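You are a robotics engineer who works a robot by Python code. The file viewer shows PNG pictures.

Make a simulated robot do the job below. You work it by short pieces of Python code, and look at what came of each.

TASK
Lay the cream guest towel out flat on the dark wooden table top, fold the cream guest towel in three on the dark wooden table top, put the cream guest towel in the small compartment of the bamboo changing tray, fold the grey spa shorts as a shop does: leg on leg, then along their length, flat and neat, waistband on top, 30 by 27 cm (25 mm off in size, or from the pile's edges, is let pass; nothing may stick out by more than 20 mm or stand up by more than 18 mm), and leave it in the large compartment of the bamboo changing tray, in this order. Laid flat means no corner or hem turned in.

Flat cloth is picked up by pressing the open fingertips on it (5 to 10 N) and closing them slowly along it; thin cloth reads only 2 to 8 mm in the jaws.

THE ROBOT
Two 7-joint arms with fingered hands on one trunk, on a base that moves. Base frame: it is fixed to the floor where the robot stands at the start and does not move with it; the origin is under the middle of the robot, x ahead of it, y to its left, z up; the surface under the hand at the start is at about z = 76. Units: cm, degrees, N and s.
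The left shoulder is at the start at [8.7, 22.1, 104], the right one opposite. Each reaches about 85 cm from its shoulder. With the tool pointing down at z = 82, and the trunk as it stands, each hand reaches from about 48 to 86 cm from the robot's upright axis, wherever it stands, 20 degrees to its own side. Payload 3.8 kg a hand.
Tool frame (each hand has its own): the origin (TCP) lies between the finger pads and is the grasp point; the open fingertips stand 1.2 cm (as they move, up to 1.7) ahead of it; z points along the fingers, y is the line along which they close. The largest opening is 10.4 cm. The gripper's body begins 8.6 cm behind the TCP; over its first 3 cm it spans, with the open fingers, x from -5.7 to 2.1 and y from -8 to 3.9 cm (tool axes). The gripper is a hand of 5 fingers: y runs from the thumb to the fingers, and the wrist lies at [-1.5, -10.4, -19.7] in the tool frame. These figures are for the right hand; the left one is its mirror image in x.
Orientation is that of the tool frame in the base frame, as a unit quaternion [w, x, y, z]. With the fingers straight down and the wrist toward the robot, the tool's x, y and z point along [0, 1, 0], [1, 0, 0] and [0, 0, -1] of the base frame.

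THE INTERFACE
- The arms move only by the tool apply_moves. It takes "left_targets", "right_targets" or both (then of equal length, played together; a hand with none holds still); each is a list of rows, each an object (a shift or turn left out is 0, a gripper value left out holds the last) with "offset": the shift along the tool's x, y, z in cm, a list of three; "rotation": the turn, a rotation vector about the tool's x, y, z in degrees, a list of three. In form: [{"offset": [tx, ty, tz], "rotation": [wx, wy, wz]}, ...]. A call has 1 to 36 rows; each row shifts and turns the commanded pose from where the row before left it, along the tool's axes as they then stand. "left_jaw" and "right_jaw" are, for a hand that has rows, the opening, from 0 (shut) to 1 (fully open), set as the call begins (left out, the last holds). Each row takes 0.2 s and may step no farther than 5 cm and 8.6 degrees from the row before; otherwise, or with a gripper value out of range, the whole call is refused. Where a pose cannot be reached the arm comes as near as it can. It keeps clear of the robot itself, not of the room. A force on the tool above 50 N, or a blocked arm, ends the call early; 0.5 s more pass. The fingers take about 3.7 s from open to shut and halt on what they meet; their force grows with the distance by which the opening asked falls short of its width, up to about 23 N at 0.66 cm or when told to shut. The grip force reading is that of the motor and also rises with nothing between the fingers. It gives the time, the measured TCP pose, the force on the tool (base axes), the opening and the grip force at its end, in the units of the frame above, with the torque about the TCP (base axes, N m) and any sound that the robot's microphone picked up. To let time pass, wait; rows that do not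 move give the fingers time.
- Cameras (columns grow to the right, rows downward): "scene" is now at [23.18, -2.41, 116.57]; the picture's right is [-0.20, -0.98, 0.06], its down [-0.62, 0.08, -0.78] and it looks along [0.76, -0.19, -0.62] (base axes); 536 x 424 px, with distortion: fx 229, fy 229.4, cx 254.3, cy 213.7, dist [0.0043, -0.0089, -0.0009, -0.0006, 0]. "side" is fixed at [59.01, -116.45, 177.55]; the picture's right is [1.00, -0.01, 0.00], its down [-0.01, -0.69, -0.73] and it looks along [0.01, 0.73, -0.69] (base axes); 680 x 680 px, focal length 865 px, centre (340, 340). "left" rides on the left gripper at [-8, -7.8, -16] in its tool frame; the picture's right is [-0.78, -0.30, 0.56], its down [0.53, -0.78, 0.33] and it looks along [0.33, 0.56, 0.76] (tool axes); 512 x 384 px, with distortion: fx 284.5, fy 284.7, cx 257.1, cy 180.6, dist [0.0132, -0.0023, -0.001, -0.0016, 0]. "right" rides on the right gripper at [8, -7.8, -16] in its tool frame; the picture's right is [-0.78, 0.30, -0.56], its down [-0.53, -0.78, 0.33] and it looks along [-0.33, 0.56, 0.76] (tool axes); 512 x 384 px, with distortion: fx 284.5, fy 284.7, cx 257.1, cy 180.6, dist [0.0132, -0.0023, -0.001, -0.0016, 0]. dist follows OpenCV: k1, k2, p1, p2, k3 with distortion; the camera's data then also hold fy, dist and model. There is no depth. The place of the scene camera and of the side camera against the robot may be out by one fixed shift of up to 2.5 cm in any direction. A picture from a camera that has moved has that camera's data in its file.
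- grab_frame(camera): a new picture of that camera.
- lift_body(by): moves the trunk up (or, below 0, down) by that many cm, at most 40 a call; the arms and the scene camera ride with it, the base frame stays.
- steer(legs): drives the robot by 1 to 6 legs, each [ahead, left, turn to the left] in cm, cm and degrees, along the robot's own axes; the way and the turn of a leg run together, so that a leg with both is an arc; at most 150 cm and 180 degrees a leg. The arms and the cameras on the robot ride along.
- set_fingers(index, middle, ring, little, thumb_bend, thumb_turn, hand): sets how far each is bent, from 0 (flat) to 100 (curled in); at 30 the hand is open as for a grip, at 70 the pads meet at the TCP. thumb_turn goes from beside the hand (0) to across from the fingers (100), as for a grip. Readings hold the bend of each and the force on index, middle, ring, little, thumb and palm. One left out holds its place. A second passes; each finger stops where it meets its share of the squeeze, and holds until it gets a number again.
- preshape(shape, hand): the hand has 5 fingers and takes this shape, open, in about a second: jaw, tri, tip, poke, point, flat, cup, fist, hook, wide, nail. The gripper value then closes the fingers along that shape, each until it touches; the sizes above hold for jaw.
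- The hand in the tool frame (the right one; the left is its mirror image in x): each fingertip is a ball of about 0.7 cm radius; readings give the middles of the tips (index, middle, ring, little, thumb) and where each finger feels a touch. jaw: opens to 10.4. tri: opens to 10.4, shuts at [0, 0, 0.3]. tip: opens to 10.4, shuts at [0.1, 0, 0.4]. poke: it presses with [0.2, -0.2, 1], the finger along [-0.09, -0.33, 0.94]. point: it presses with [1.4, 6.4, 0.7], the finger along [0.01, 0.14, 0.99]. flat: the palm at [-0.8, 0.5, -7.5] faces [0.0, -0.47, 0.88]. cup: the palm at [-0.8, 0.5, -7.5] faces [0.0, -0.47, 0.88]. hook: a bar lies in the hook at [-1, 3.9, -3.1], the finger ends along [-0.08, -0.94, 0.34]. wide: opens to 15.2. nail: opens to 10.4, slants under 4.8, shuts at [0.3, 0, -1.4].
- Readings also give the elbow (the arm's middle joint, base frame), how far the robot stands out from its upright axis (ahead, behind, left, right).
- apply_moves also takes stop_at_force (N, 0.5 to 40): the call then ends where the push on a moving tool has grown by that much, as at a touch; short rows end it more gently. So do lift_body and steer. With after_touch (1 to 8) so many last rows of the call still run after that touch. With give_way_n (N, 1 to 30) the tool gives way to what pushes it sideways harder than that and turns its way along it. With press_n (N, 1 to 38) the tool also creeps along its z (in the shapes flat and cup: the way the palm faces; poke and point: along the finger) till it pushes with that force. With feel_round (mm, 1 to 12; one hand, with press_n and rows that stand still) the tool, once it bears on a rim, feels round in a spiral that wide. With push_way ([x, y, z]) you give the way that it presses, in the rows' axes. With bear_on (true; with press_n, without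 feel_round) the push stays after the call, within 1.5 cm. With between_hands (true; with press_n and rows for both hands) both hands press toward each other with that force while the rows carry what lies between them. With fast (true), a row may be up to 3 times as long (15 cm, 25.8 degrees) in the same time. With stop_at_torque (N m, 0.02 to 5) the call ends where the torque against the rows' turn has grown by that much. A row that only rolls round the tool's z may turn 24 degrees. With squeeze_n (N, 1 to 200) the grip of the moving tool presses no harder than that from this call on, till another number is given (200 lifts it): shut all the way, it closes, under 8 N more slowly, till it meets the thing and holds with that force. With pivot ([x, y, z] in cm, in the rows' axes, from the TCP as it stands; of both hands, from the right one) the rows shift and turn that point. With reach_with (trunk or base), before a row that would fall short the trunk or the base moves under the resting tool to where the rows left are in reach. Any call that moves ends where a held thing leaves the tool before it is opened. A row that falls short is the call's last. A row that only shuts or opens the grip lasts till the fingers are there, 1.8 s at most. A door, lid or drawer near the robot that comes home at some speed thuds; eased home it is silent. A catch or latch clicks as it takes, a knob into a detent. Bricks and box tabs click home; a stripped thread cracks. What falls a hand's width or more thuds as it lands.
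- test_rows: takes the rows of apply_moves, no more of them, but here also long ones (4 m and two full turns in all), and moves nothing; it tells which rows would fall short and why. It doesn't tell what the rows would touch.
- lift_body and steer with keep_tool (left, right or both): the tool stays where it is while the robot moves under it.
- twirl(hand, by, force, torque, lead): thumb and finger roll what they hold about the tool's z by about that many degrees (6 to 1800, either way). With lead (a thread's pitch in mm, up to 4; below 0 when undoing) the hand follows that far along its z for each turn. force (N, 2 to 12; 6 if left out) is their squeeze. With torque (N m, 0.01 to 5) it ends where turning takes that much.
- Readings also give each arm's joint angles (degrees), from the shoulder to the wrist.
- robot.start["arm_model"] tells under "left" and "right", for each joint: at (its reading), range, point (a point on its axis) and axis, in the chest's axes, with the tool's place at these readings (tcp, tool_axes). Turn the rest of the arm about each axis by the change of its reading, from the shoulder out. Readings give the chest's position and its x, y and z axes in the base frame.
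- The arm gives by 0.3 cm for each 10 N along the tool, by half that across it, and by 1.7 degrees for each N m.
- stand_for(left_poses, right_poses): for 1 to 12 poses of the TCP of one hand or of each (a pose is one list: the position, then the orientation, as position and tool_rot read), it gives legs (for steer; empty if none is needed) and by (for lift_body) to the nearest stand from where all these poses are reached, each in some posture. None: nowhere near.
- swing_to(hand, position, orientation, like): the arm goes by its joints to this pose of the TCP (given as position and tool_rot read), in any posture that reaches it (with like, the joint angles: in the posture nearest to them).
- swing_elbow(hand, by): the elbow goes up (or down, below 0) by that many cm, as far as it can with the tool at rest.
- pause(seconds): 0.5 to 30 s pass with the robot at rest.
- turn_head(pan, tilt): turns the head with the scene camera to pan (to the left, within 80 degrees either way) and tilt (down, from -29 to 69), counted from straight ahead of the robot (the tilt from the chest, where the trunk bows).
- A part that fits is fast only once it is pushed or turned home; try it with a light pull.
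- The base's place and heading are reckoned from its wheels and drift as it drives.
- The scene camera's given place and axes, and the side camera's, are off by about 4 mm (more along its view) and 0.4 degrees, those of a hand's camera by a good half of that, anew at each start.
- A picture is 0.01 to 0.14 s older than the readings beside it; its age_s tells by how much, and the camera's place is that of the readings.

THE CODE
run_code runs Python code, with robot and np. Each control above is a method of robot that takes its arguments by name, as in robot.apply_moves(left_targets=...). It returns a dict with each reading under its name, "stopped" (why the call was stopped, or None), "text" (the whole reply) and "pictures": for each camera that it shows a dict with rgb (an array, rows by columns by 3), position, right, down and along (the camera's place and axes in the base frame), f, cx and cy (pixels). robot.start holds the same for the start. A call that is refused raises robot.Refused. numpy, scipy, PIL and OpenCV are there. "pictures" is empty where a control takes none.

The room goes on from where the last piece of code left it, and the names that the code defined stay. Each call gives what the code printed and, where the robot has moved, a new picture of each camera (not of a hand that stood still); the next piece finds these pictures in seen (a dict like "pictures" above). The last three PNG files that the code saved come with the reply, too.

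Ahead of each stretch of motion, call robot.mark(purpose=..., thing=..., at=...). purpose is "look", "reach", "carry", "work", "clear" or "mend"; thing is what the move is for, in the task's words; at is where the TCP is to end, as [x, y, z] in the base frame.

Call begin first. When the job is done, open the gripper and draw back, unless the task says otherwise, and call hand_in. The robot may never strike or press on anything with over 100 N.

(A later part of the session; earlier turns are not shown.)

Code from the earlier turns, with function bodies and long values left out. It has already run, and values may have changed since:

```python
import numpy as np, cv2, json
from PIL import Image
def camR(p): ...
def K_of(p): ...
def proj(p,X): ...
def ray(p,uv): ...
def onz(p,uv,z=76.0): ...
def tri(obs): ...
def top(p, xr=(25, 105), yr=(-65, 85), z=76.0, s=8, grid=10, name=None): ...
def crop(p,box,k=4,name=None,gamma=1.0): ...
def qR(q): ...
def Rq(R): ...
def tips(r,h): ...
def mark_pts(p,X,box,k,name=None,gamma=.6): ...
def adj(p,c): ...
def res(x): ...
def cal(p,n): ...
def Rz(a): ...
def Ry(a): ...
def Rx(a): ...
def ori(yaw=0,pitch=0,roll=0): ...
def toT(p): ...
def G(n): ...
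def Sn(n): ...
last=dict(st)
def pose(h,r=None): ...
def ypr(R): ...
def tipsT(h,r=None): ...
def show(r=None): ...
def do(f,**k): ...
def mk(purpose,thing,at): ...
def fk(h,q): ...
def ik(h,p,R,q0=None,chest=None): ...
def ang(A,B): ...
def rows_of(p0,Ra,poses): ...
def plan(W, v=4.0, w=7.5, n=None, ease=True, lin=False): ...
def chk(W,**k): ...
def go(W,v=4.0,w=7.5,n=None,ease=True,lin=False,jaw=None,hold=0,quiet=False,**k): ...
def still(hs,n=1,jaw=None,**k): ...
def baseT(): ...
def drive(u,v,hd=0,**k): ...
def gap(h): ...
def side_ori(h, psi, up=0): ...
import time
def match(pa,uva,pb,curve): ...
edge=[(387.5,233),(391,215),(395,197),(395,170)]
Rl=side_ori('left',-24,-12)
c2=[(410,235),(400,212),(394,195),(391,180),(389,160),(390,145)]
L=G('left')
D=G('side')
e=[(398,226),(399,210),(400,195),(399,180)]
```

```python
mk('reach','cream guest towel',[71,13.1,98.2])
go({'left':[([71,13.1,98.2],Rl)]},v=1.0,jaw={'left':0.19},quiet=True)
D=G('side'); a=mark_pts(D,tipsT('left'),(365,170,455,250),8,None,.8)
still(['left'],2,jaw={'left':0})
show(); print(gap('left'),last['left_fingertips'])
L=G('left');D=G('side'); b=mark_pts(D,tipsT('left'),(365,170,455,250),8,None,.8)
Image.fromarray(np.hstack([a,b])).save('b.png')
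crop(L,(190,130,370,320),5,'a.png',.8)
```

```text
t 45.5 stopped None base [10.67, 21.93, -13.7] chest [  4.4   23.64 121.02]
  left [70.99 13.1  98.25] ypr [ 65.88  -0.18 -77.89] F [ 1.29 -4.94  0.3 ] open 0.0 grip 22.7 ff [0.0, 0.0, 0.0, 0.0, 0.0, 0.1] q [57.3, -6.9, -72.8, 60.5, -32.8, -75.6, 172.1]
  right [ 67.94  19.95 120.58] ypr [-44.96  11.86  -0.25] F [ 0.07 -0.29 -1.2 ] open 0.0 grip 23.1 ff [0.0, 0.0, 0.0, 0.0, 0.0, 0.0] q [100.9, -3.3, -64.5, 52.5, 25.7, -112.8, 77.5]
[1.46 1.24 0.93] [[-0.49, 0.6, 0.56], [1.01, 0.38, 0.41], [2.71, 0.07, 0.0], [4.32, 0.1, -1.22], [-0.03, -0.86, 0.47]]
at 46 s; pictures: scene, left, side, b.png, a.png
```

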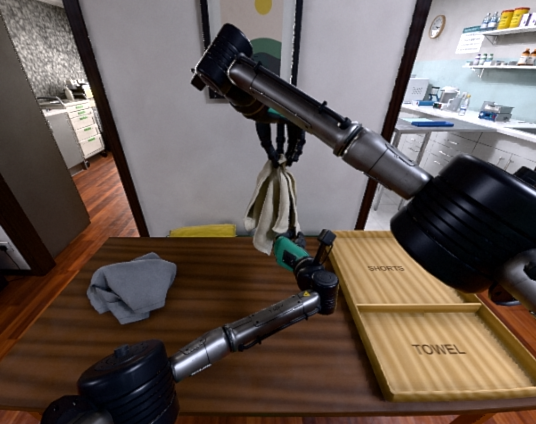

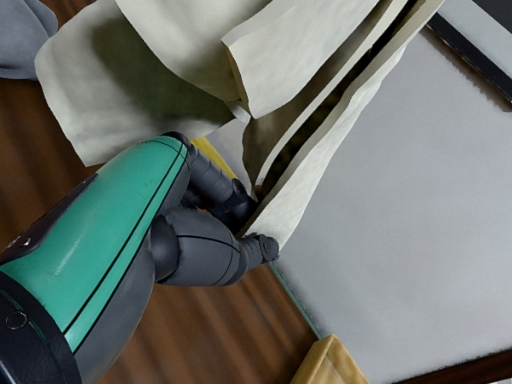

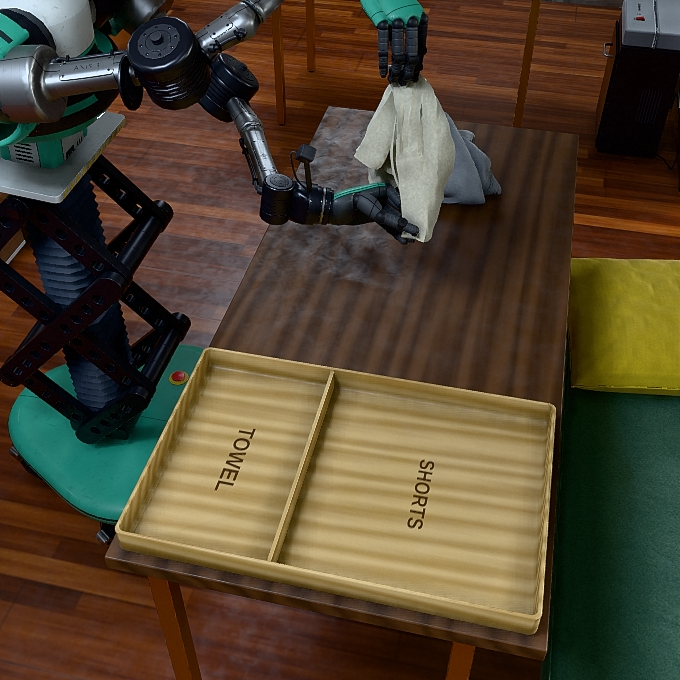

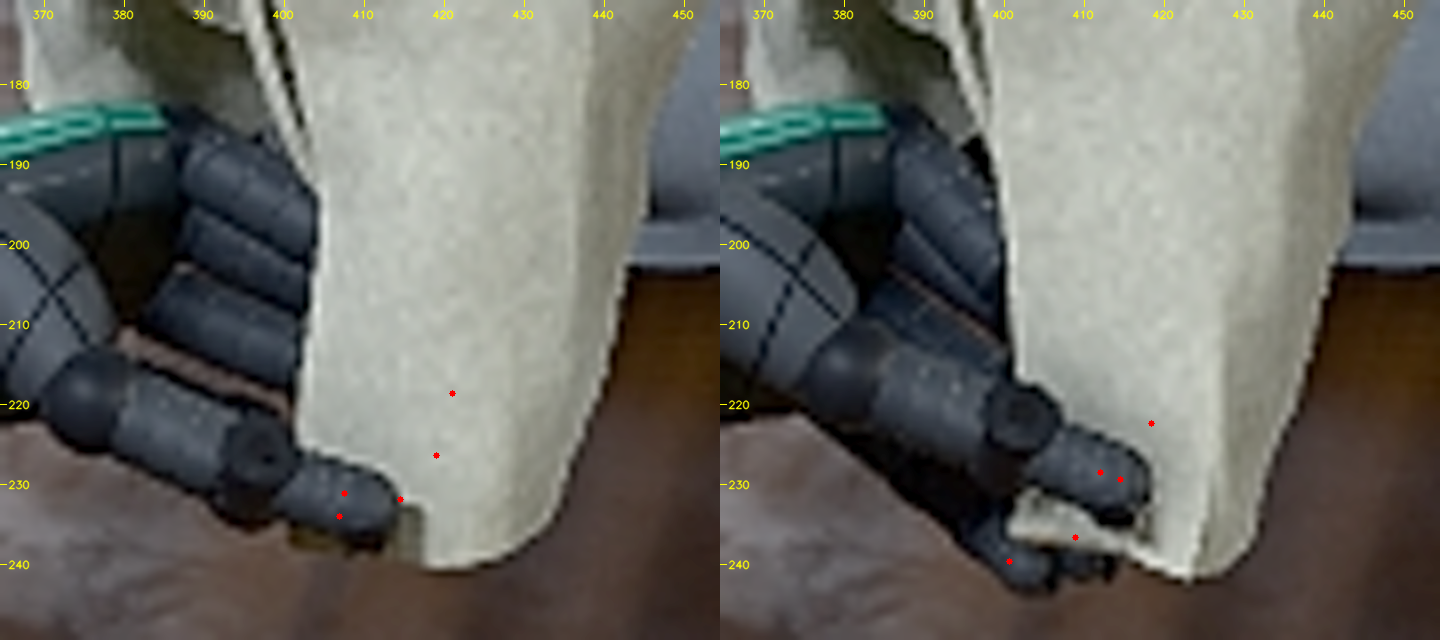

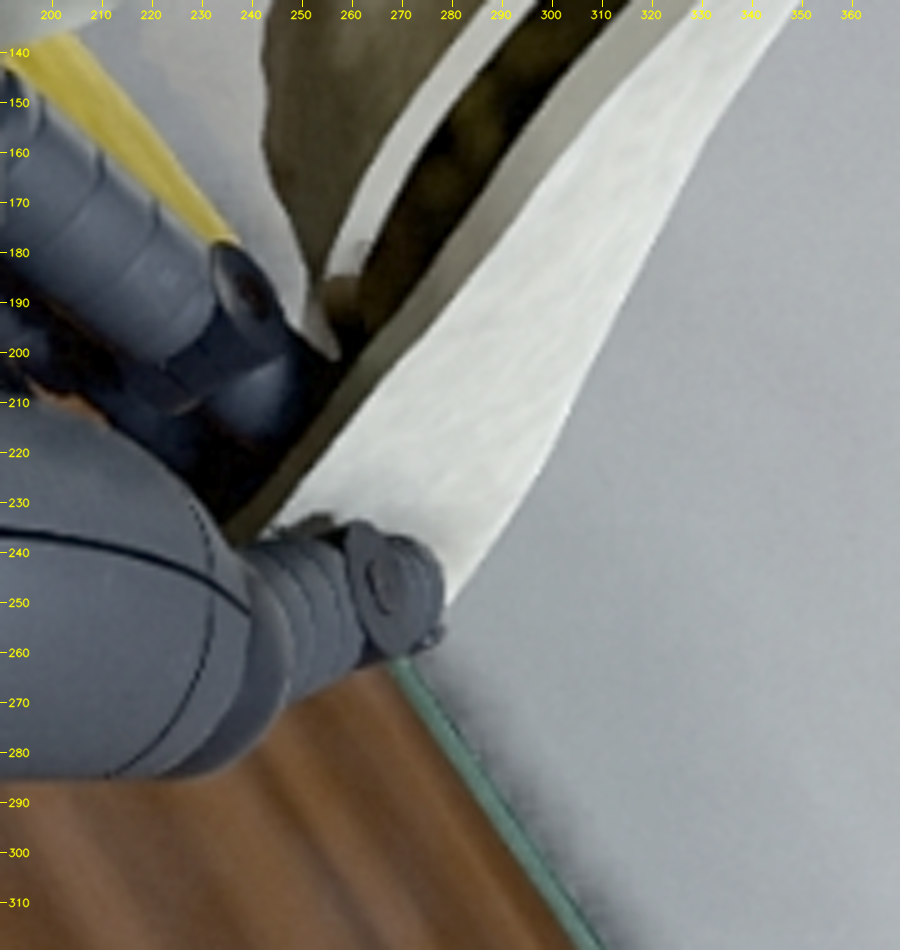

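```python
W={'left':[([63,17,101],side_ori('left',-35,-30)),([59,26,109],side_ori('left',-55,-50)),([60,33,117],side_ori('left',-75,-60))],
   'right':[([72,16,119],ori(-42,12)),([71,13,116],ori(-30,12)),([67,12,113],ori(-15,12))]}
rows,PO=plan(W,v=3.5,w=7)
print(np.round([np.linalg.norm(a[0]-b[0]) for a,b in zip(PO['left'],PO['right'])],1))
print(robot.test_rows(left_targets=rows['left'],right_targets=rows['right'])['text'])
```

```text
[22.9 21.7 20.9 20.3 19.5 18.9 18.7 18.8 19.2 19.8 20.8 21.9 22.5]
every row is in reach
left fingertips at the last pose, as now bent (base frame): [[66.5, 17.3, 116.8], [66.2, 18.8, 116.0], [65.8, 20.4, 115.6], [65.9, 22.4, 115.8], [65.1, 17.9, 116.6]]
right fingertips at the last pose, as now bent (base frame): [[68.9, -3.7, 112.7], [67.9, -5.3, 112.5], [66.7, -6.3, 113.0], [65.8, -7.6, 114.2], [66.9, -3.7, 112.5]]
at 46 s; pictures: scene, side
```

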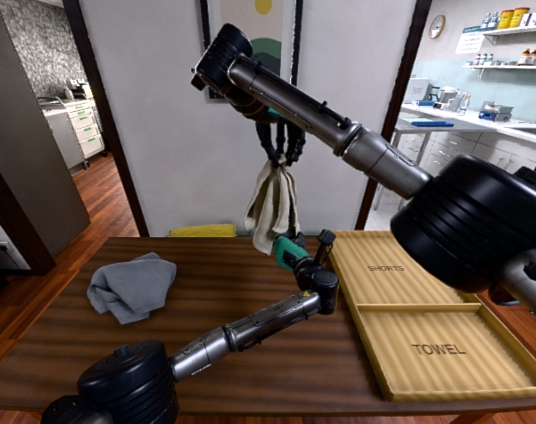

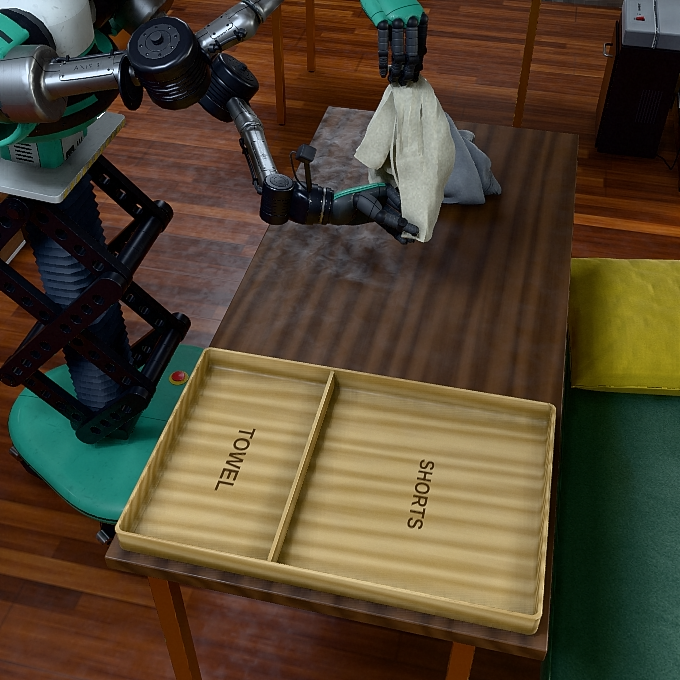

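```python
mk('work','cream guest towel',[60,33,117])
go(W,v=3.5,w=7); print(gap('left'),gap('right'))
```

```text
t 48.7 stopped None base [10.67, 21.93, -13.7] chest [  4.4   23.66 121.01]
  left [ 59.74  32.72 116.96] ypr [ 14.7    0.1  -30.08] F [ 1.84 -7.68 -2.6 ] open 0.0 grip 23.2 ff [0.0, 0.0, 0.1, 0.0, 0.0, 0.0] q [73.9, 39.6, -43.3, 109.4, 55.0, -88.3, 76.8]
  right [ 66.88  12.36 113.21] ypr [-14.79  11.69   0.77] F [-1.68  6.59  2.6 ] open 0.0 grip 23.3 ff [0.0, 0.1, 0.0, 0.0, 0.0, 0.0] q [88.9, 30.9, -66.8, 93.0, 39.3, -92.4, 65.6]
  err {'left': [-0.26, -0.28, -0.04], 'right': [-0.12, 0.36, 0.21]}
[1.34 1.06 0.69] [1.65 0.93 0.75]
at 49 s; pictures: scene, right, left, side
```

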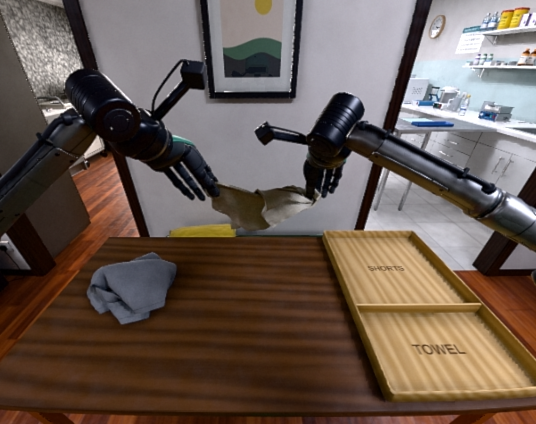

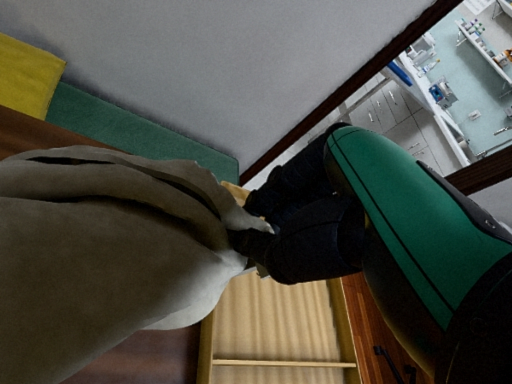

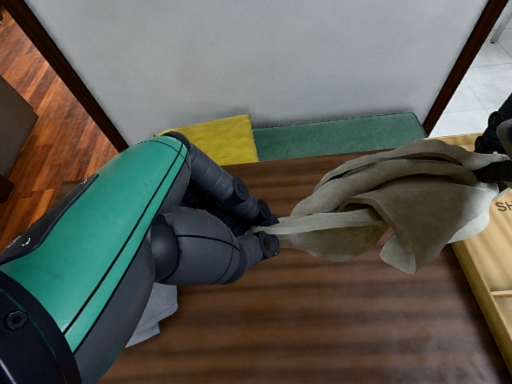

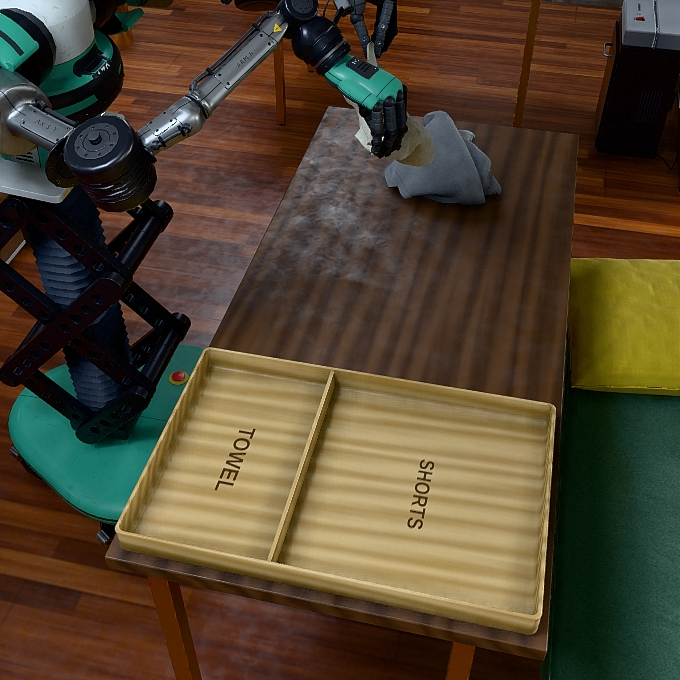

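```python
mk('work','cream guest towel',[62,31,132])
go({'right':[([66.5,14,112],ori(-10,10))]},n=4,jaw={'right':0.5},hold=3,quiet=True)
go({'right':[([62,3,110],ori(20,0,35))],'left':[([62,31,132],ori(5,15,-30))]},v=3); print(gap('left'))
```

```text
t 52.7 stopped None base [10.67, 21.93, -13.7] chest [  4.43  23.67 120.95]
  left [ 62.06  30.96 132.02] ypr [  5.03  14.76 -30.09] F [ 0.16 -1.51 -0.4 ] open 0.0 grip 22.8 ff [0.0, 0.0, 0.1, 0.0, 0.1, 0.0] q [90.5, 31.4, -40.5, 96.2, 57.1, -86.6, 60.8]
  right [ 61.99   2.97 110.05] ypr [20.15  0.21 34.78] F [-0.63  0.47  1.5 ] open 5.19 grip 0.1 ff [0.0, 0.0, 0.1, 0.0, 0.0, 0.1] q [68.4, 53.2, -43.7, 83.8, 99.0, -71.2, 13.3]
  err {'right': [-0.01, -0.03, 0.05], 'left': [0.06, -0.04, 0.02]}
[1.34 0.93 0.69]
at 53 s; pictures: scene, right, left, side
```

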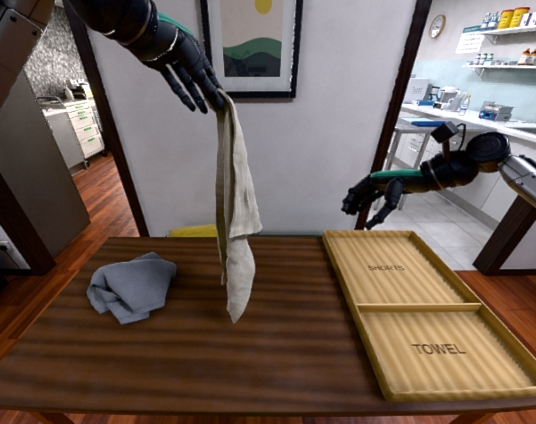

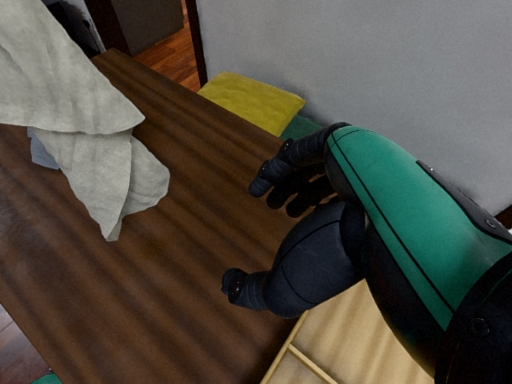

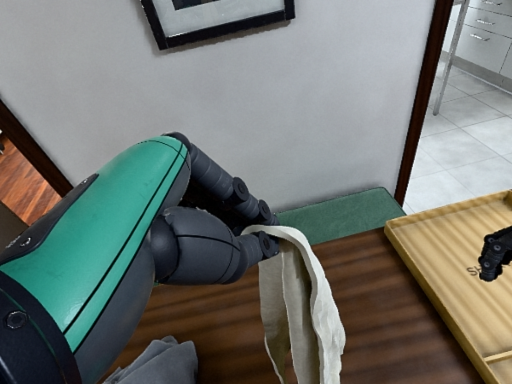

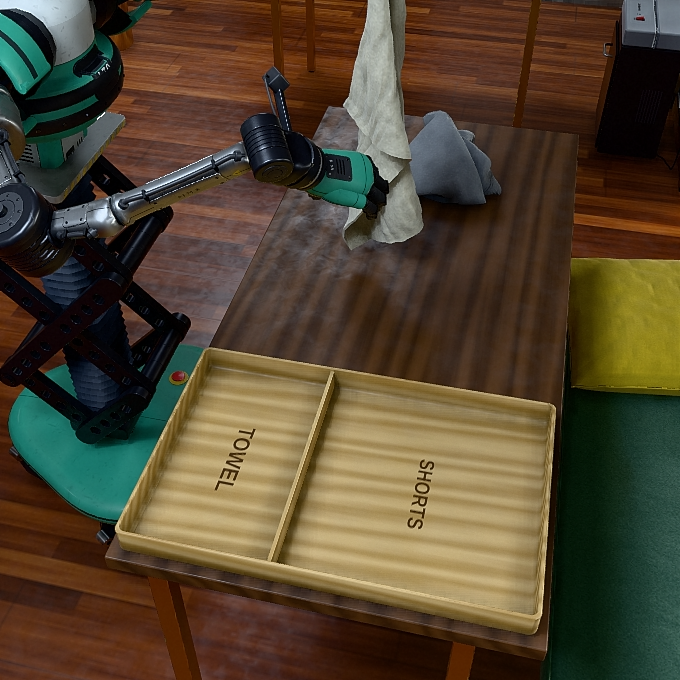

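```python
time.sleep(3)
L=G('left');S=G('scene');D=G('side');R5=G('right')
a=crop(S,(190,80,290,330),4,gamma=.9); b=crop(D,(325,0,445,250),4)
Image.fromarray(np.hstack([a,b])).save('a.png'); crop(R5,(0,0,200,250),4,'b.png'); crop(L,(220,200,380,384),5,'c.png')
```

```text
at 57 s; pictures: a.png, b.png, c.png
```

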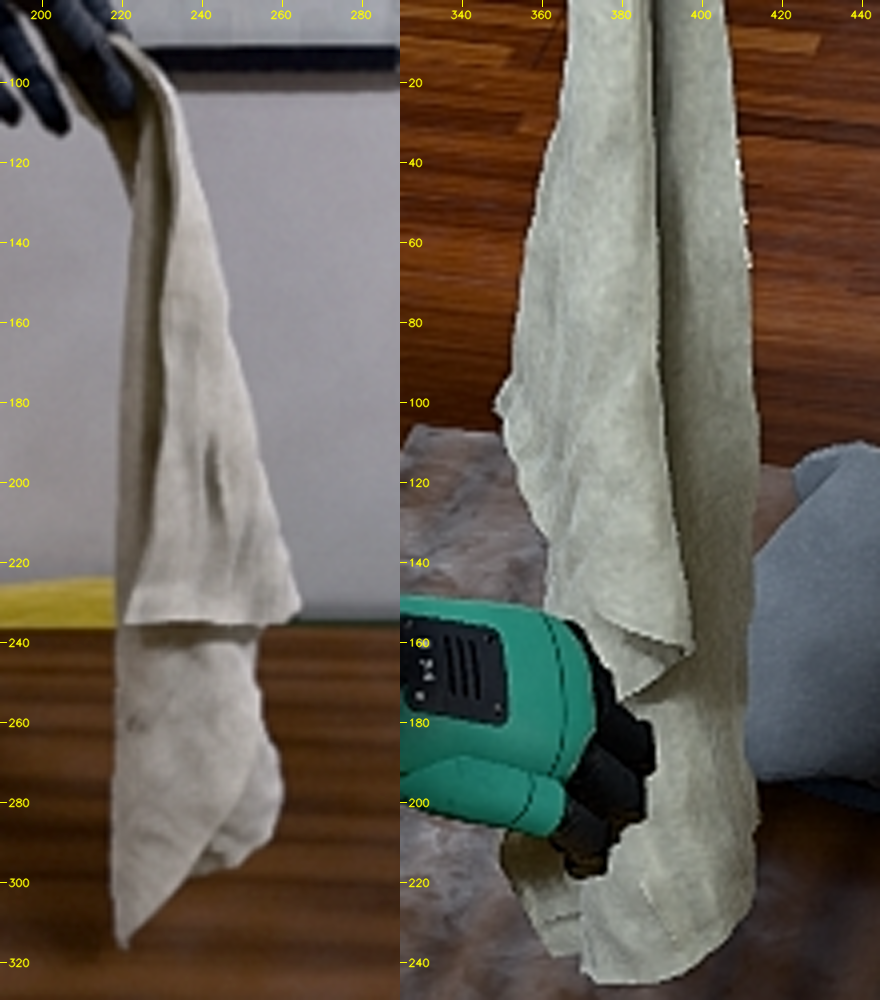

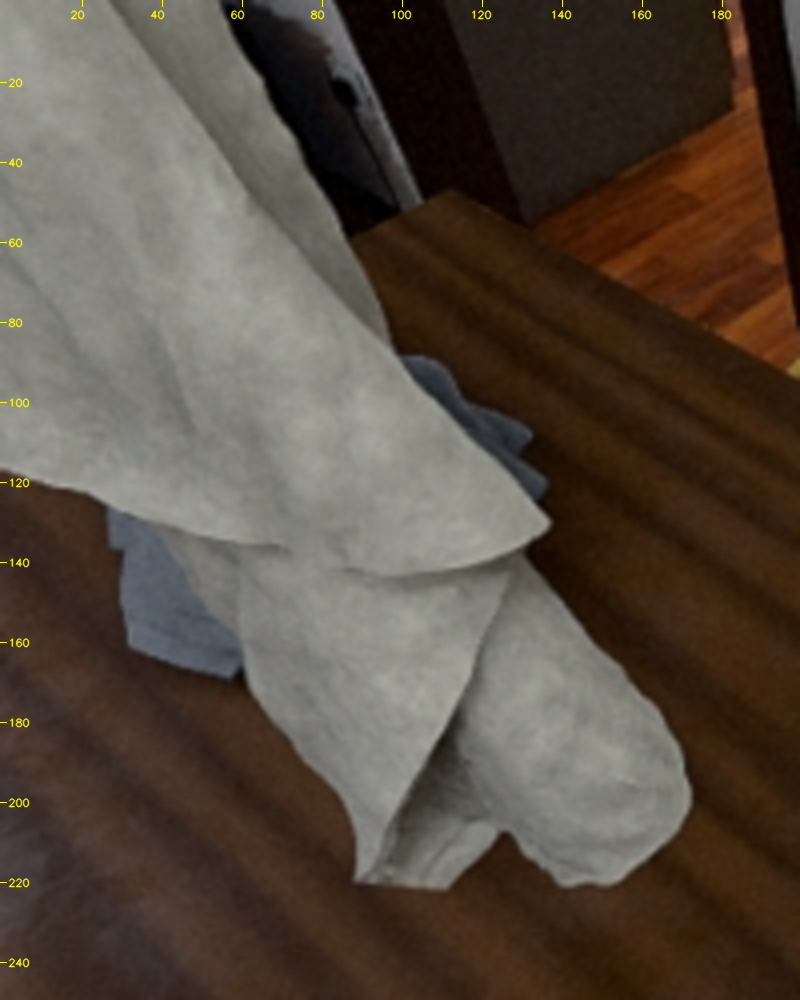

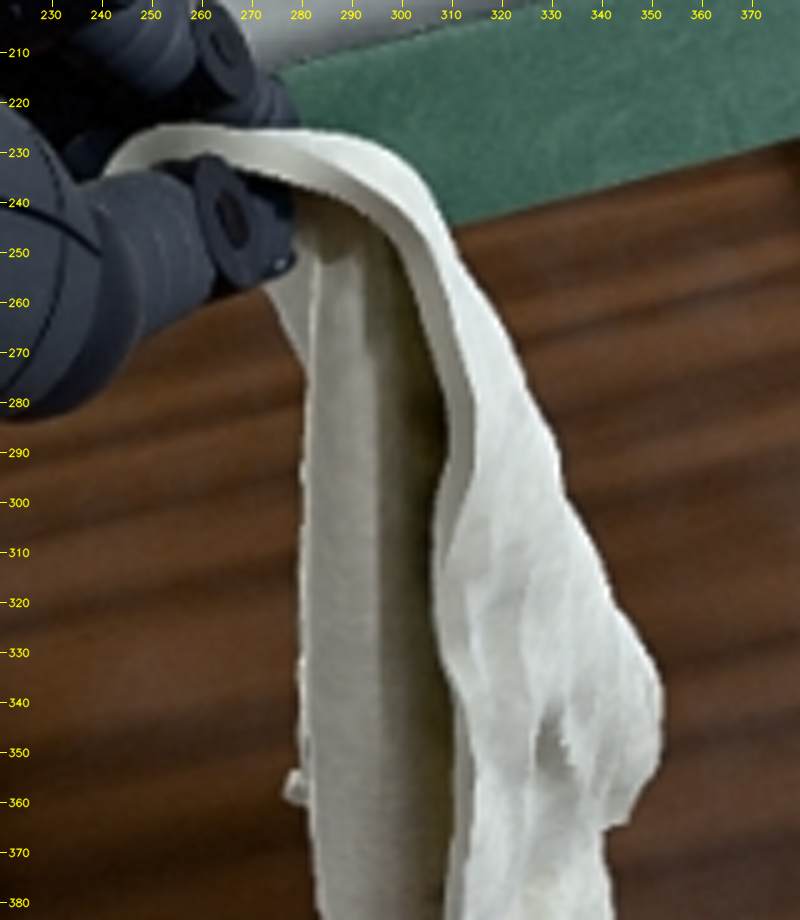

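```python
print('A',tri([(S,(221,235)),(D,(348.5,101))]))
print('fold',tri([(S,(265,232)),(D,(398,163)),(R5,(137,130))]))
ce=[(348.5,101),(354,120),(361,135),(375,153),(398,163)]
for u in [(230,235),(240,235),(250,235)]: print(u,match(S,u,D,ce), match(S,u,R5,[(0,117),(20,122),(60,135),(100,143),(137,130)]))
se=[(348.5,101),(353,85),(357,60),(364,30),(367,0)]
for u in [(225,222),(228,205),(230,180)]: print('short',u,match(S,u,D,se))
print('bottom',tri([(S,(220,317)),(R5,(89,220))]))
print(proj(L,tri([(S,(221,235)),(D,(348.5,101))])[0]))
```

```text
A (array([ 56.51,  31.68, 108.36]), [array([0.8, 1.3]), array([ 1.1, -1.6])])
fold (array([ 66.32,  23.04, 102.92]), [array([-1.9, -2.3]), array([-1.6, -0.9]), array([3.9, 5.4])])
(230, 235) (array([ 56.82,  30.06, 108.47]), array([349.27, 103.67])) (array([ 57.31,  30.13, 108.09]), array([  0., 117.]))
(240, 235) (array([ 57.74,  28.14, 107.79]), array([352.15, 113.6 ])) (array([ 58.67,  28.21, 107.07]), array([ 31.46, 125.72]))
(250, 235) (array([ 58.94,  26.12, 106.88]), array([356.57, 125.5 ])) (array([ 66.42,  26.31, 101.2 ]), array([128.82, 132.87]))
short (225, 222) (array([ 57.2 ,  30.91, 111.34]), array([352.84,  85.56]))
short (228, 205) (array([ 57.77,  30.19, 114.83]), array([355.75,  67.79]))
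short (230, 180) (array([ 58.69,  29.64, 119.53]), array([361.29,  41.61]))
bottom (array([56.37, 34.16, 82.67]), [array([-0.6, -0.9]), array([0.1, 1.6])])
[[299.33 412.99]]
at 57 s; pictures: none, as the robot has not moved
```

```python
for yaw in (50,65,80,95):
  for p in ([64,24,129],[60,28,129],[66,30,129]):
    W={'left':[(p,ori(yaw,15,-30))]}
    q,e=ik('left',p,ori(yaw,15,-30)); print(yaw,p,q,round(e,2))
for psi in (10,20,30,45):
    q,e=ik('right',[62,21,108],side_ori('right',psi,-20)); print(psi,q,round(e,2))
```

```text
50 [64, 24, 129] [ 103.02    8.55  -63.39   82.69   29.69 -111.77  103.14] 0.0
50 [60, 28, 129] [ 109.75   20.83  -70.62   97.1    43.69 -113.    111.49] 0.0
50 [66, 30, 129] [  99.67   16.49  -59.72   86.26   28.43 -108.88   97.75] 0.0
65 [64, 24, 129] [ 118.61    3.39  -83.71   70.6    48.29 -113.    120.51] 0.0
65 [60, 28, 129] [ 126.84   14.38  -91.14   87.41   61.13 -113.    128.7 ] 0.0
65 [66, 30, 129] [ 112.73   12.08  -77.19   76.04   40.01 -113.    114.12] 0.0
80 [64, 24, 129] [ 128.5    -8.62 -101.92   52.54   66.87 -113.    129.07] 0.0
80 [60, 28, 129] [ 137.23    3.   -107.21   74.23   78.04 -113.    138.44] 0.0
80 [66, 30, 129] [ 125.31    2.17  -97.67   60.76   59.4  -113.    126.78] 0.0
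95 [64, 24, 129] [ 132.68  -21.   -123.72   35.19   88.57 -113.    132.04] 1.51
95 [60, 28, 129] [ 142.82  -11.94 -125.71   56.62   97.8  -113.    141.09] 0.0
95 [66, 30, 129] [ 129.3   -14.63 -118.96   35.39   78.91 -113.    128.28] 0.0
10 [  49.89    9.08  -59.28  104.08  -32.49 -106.72  145.35] 0.01
20 [ 39.46   9.87 -49.96 111.22 -34.7  -93.25 134.95] 0.01
30 [ 33.52  12.39 -43.41 116.49 -28.87 -81.9  127.19] 0.01
45 [ 25.44  12.33 -31.08 120.38 -13.74 -65.89 109.44] 0.0
at 57 s; pictures: none, as the robot has not moved
```

```python
W={'left':[([66,27,130],ori(65,20,-32))],'right':[([53.5,19,110],side_ori('right',20,-20))]}
rows,PO=plan(W,v=3,w=5)
t=robot.test_rows(left_targets=rows['left'],right_targets=rows['right'])['text']; print(t)
if t.startswith('every'):
    mk('reach','cream guest towel',[53.5,19,110])
    go(W,v=3,w=5,jaw={'right':0.4}); time.sleep(3)
    L=G('left');S=G('scene');D=G('side');R5=G('right')
    a=crop(S,(200,80,310,330),4,gamma=.9); b=crop(D,(325,0,465,250),4)
    Image.fromarray(np.hstack([a,b])).save('a.png'); crop(R5,(50,0,330,330),3,'b.png')
```

```text
every row is in reach
left fingertips at the last pose, as now bent (base frame): [[71.6, 10.9, 130.1], [70.3, 11.8, 129.1], [69.0, 12.7, 128.5], [67.5, 14.0, 128.8], [70.4, 10.3, 129.4]]
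right fingertips at the last pose, as now bent (base frame): [[57.4, 2.9, 110.4], [56.9, 2.8, 108.8], [55.9, 2.6, 107.4], [54.2, 2.2, 106.4], [56.4, 9.5, 109.9]]
t 65.1 stopped None base [10.67, 21.93, -13.7] chest [  4.4   23.68 120.95]
  left [ 66.02  27.06 129.95] ypr [ 64.96  20.19 -32.16] F [ 1.16 -2.7  -0.5 ] open 0.0 grip 23.1 ff [0.0, 0.0, 0.0, 0.0, 0.0, 0.0] q [109.0, 5.9, -72.7, 73.7, 27.9, -115.2, 110.3]
  right [ 53.43  19.14 109.97] ypr [-70.13  -0.31  69.79] F [-0.1  -0.85  0.  ] open 4.15 grip 0.2 ff [0.0, 0.1, 0.0, 0.0, 0.0, 0.0] q [44.2, 20.3, -60.3, 129.5, -29.7, -110.7, 139.5]
  err {'left': [0.02, 0.06, -0.05], 'right': [-0.07, 0.14, -0.03]}
at 66 s; pictures: scene, right, left, side, a.png, b.png
```

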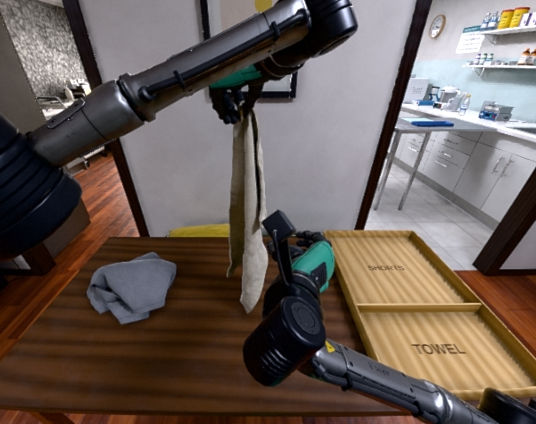

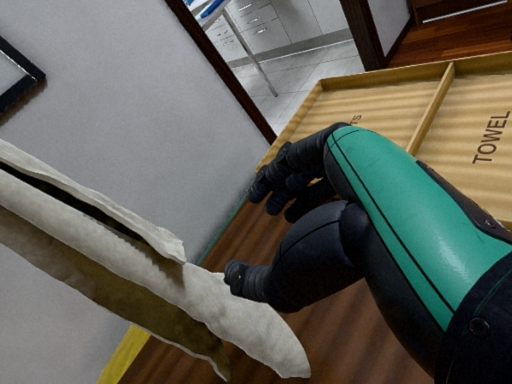

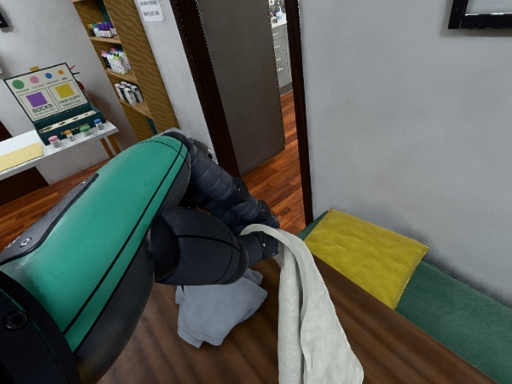

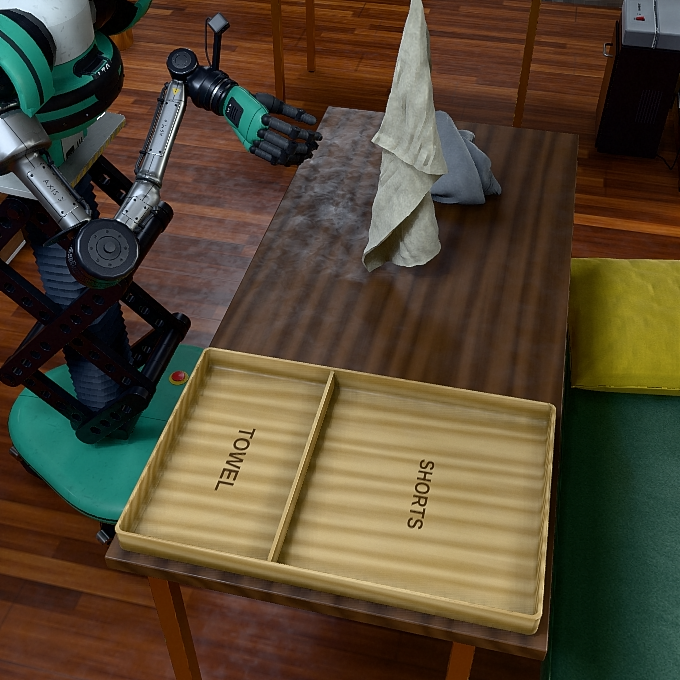

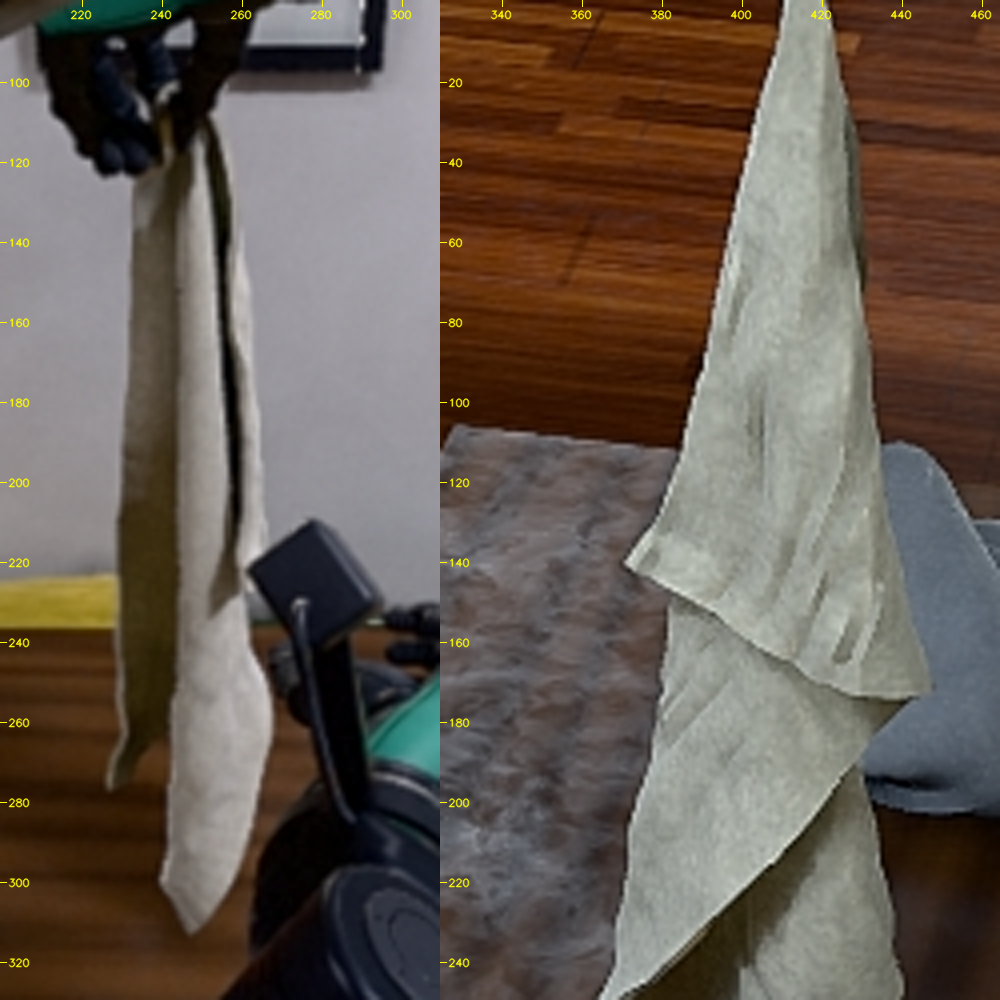

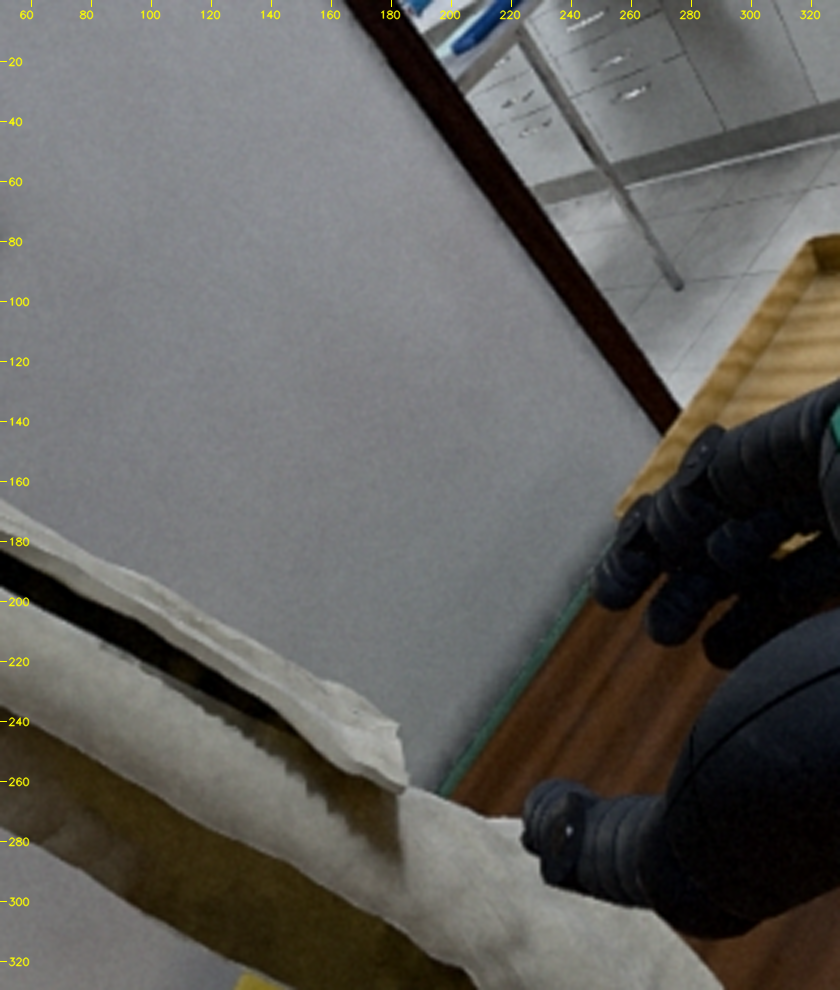

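```python
S=G('scene');D=G('side');R5=G('right')
a=crop(D,(355,90,455,190),7); b=crop(R5,(100,190,240,330),5); c=crop(S,(235,185,285,255),10)
Image.fromarray(np.hstack([a,b,c])).save('a.png')
print('A',tri([(D,(371,141)),(R5,(185,263))]),tri([(D,(371,141)),(S,(259.5,222))]))
se=[(371,141),(379,129),(385,112),(390,95),(395,70)]
for u in [(160,253),(140,233),(110,213),(70,187)]: print('short',u,match(R5,u,D,se))
print('fold',tri([(D,(447,171)),(R5,(183,243))]))
```

```text
A (array([ 62.15,  23.39, 106.36]), [array([ 1.4, -1.9]), array([3.9, 0.2])]) (array([ 62.46,  23.56, 106.85]), [array([ 3.6, -4.8]), array([2.1, 3.6])])
short (160, 253) (array([ 63.29,  24.06, 108.8 ]), array([380.6 , 124.47]))
short (140, 233) (array([ 63.96,  23.61, 111.23]), array([384.82, 112.51]))
short (110, 213) (array([ 64.62,  23.61, 114.16]), array([389.77,  95.77]))
short (70, 187) (array([ 65.11,  23.63, 117.64]), array([393.99,  75.03]))
fold (array([ 74.13,  22.78, 101.52]), [array([-4. ,  5.5]), array([-8.3, -0.6])])
at 66 s; pictures: a.png
```

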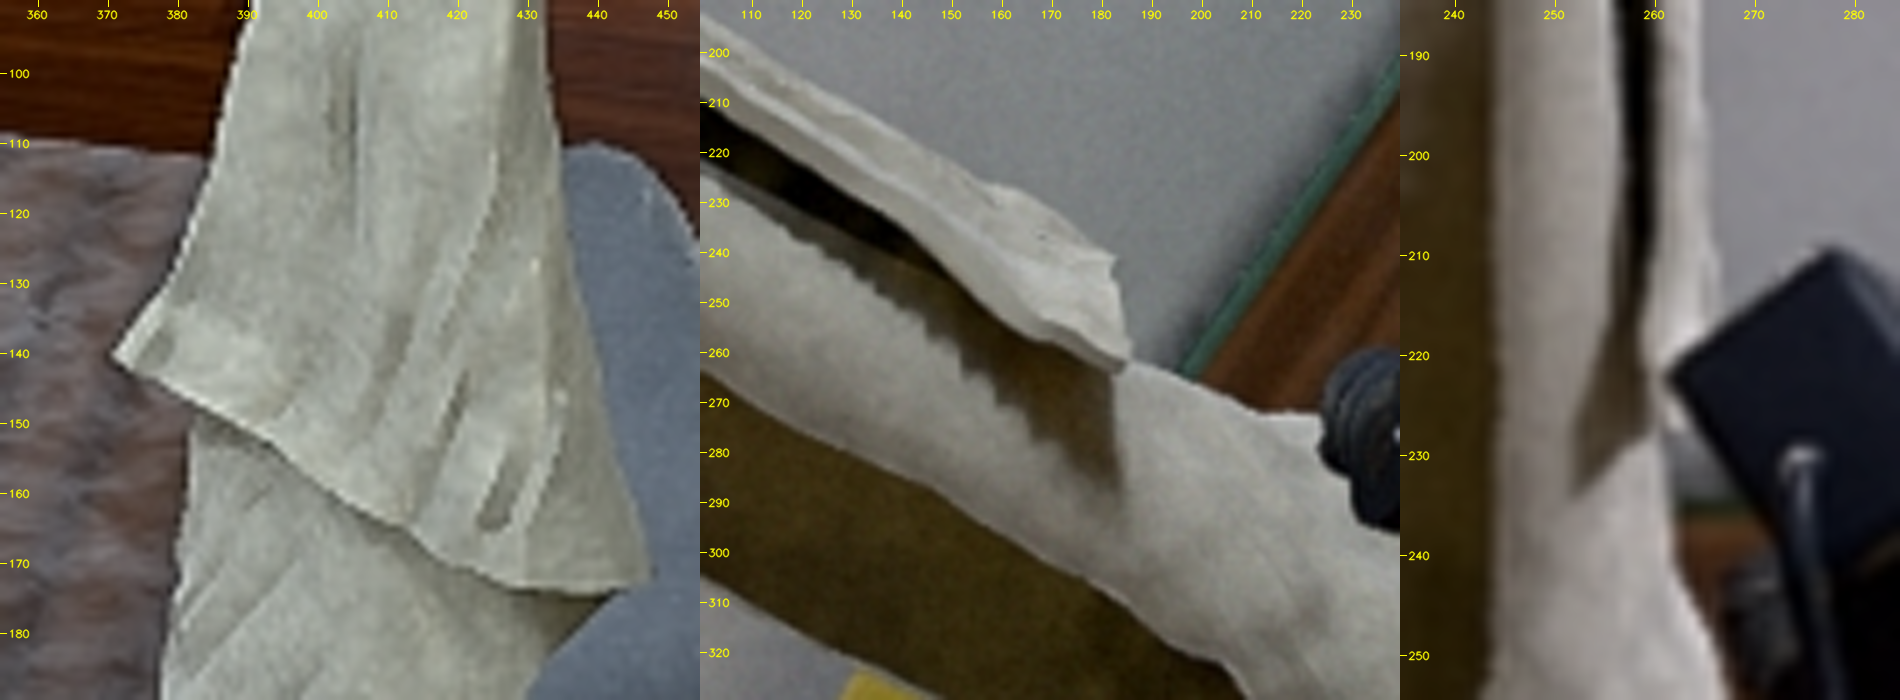

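```python
Rr=side_ori('right',15,-20)
mk('reach','cream guest towel',[64.5,23.1,107.5])
go({'right':[([59.5,23.0,108.3],Rr)]},v=2.5,jaw={'right':0.27},quiet=True)
time.sleep(1)
R6=G('right');D=G('side')
a=mark_pts(R6,[[62.2,23.4,106.4],[64.5,23.5,107.4],[63.3,24,108.8]],(150,150,310,320),5,None,.9); b=mark_pts(D,tipsT('right'),(335,90,441,196),8,None,.9)
Image.fromarray(np.hstack([a[:848],b])).save('a.png'); print(tipsT('right'))
```

```text
[[ 60.8   21.11 108.81]
 [ 60.12  20.95 107.19]
 [ 59.26  20.58 105.79]
 [ 57.61  19.9  104.7 ]
 [ 59.27  25.22 108.23]]
at 67 s; pictures: scene, right, side, a.png
```

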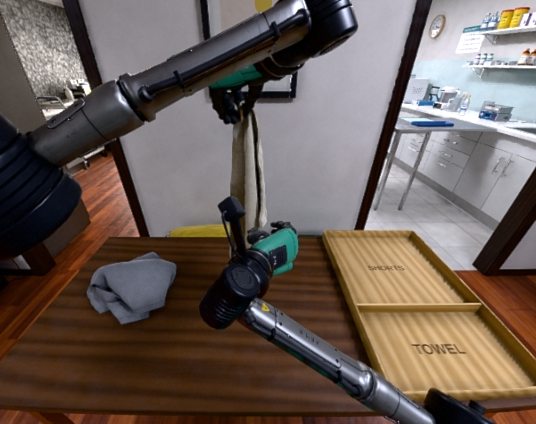

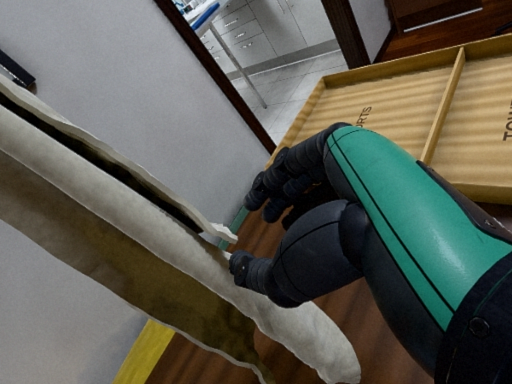

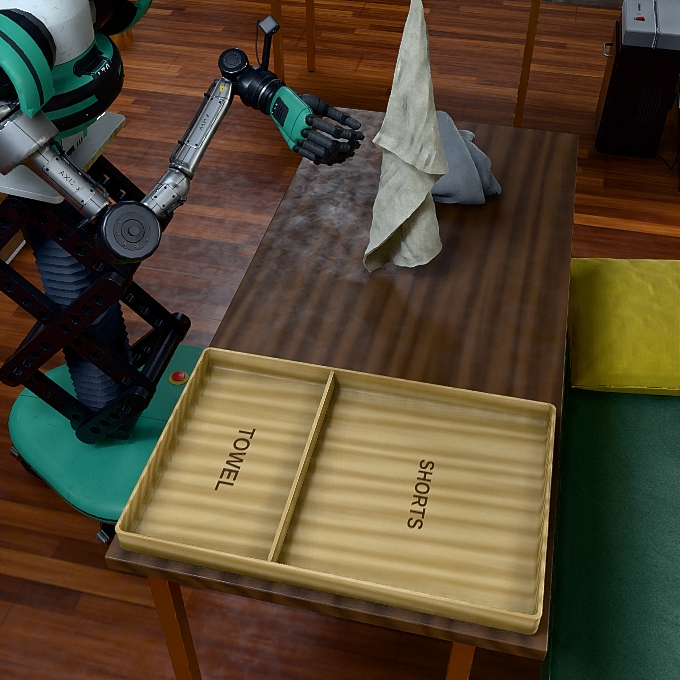

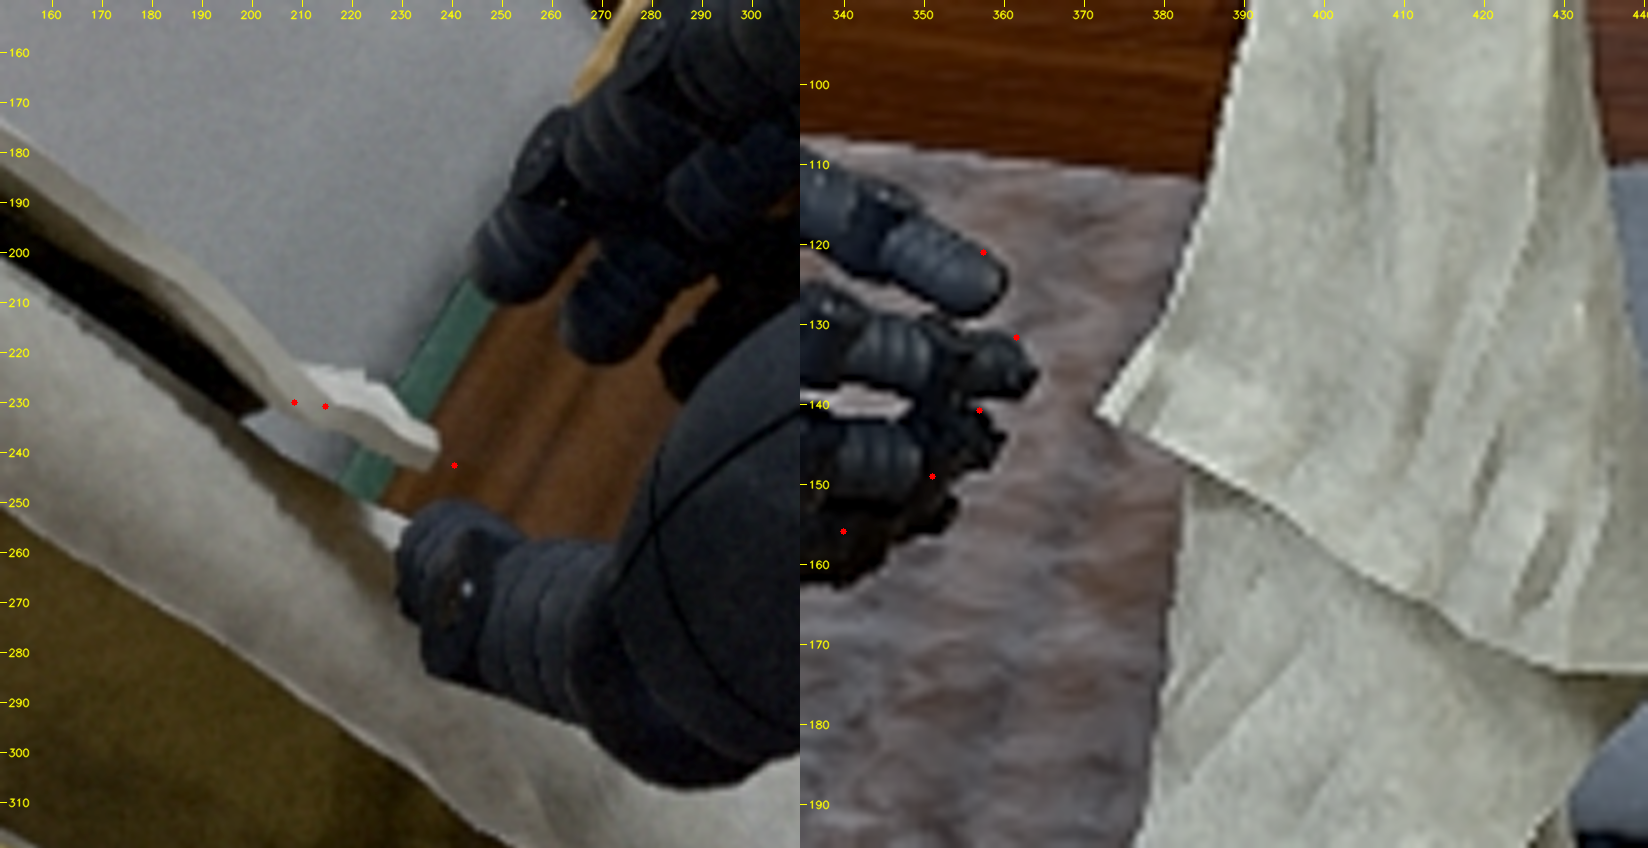

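```python
mk('reach','cream guest towel',[64.8,23.2,107.8])
go({'right':[([64.8,23.2,107.8],Rr)]},v=1.6,quiet=True)
R6=G('right');D=G('side')
a=crop(R6,(170,150,330,320),5,None,.9); b=mark_pts(D,tipsT('right'),(345,90,451,196),8,None,.9)
Image.fromarray(np.hstack([a[:848],b])).save('a.png'); print(tipsT('right'))
```

```text
[[ 65.99  21.3  108.25]
 [ 65.3   21.15 106.64]
 [ 64.43  20.78 105.25]
 [ 62.78  20.12 104.16]
 [ 64.46  25.41 107.7 ]]
at 69 s; pictures: scene, right, side, a.png
```

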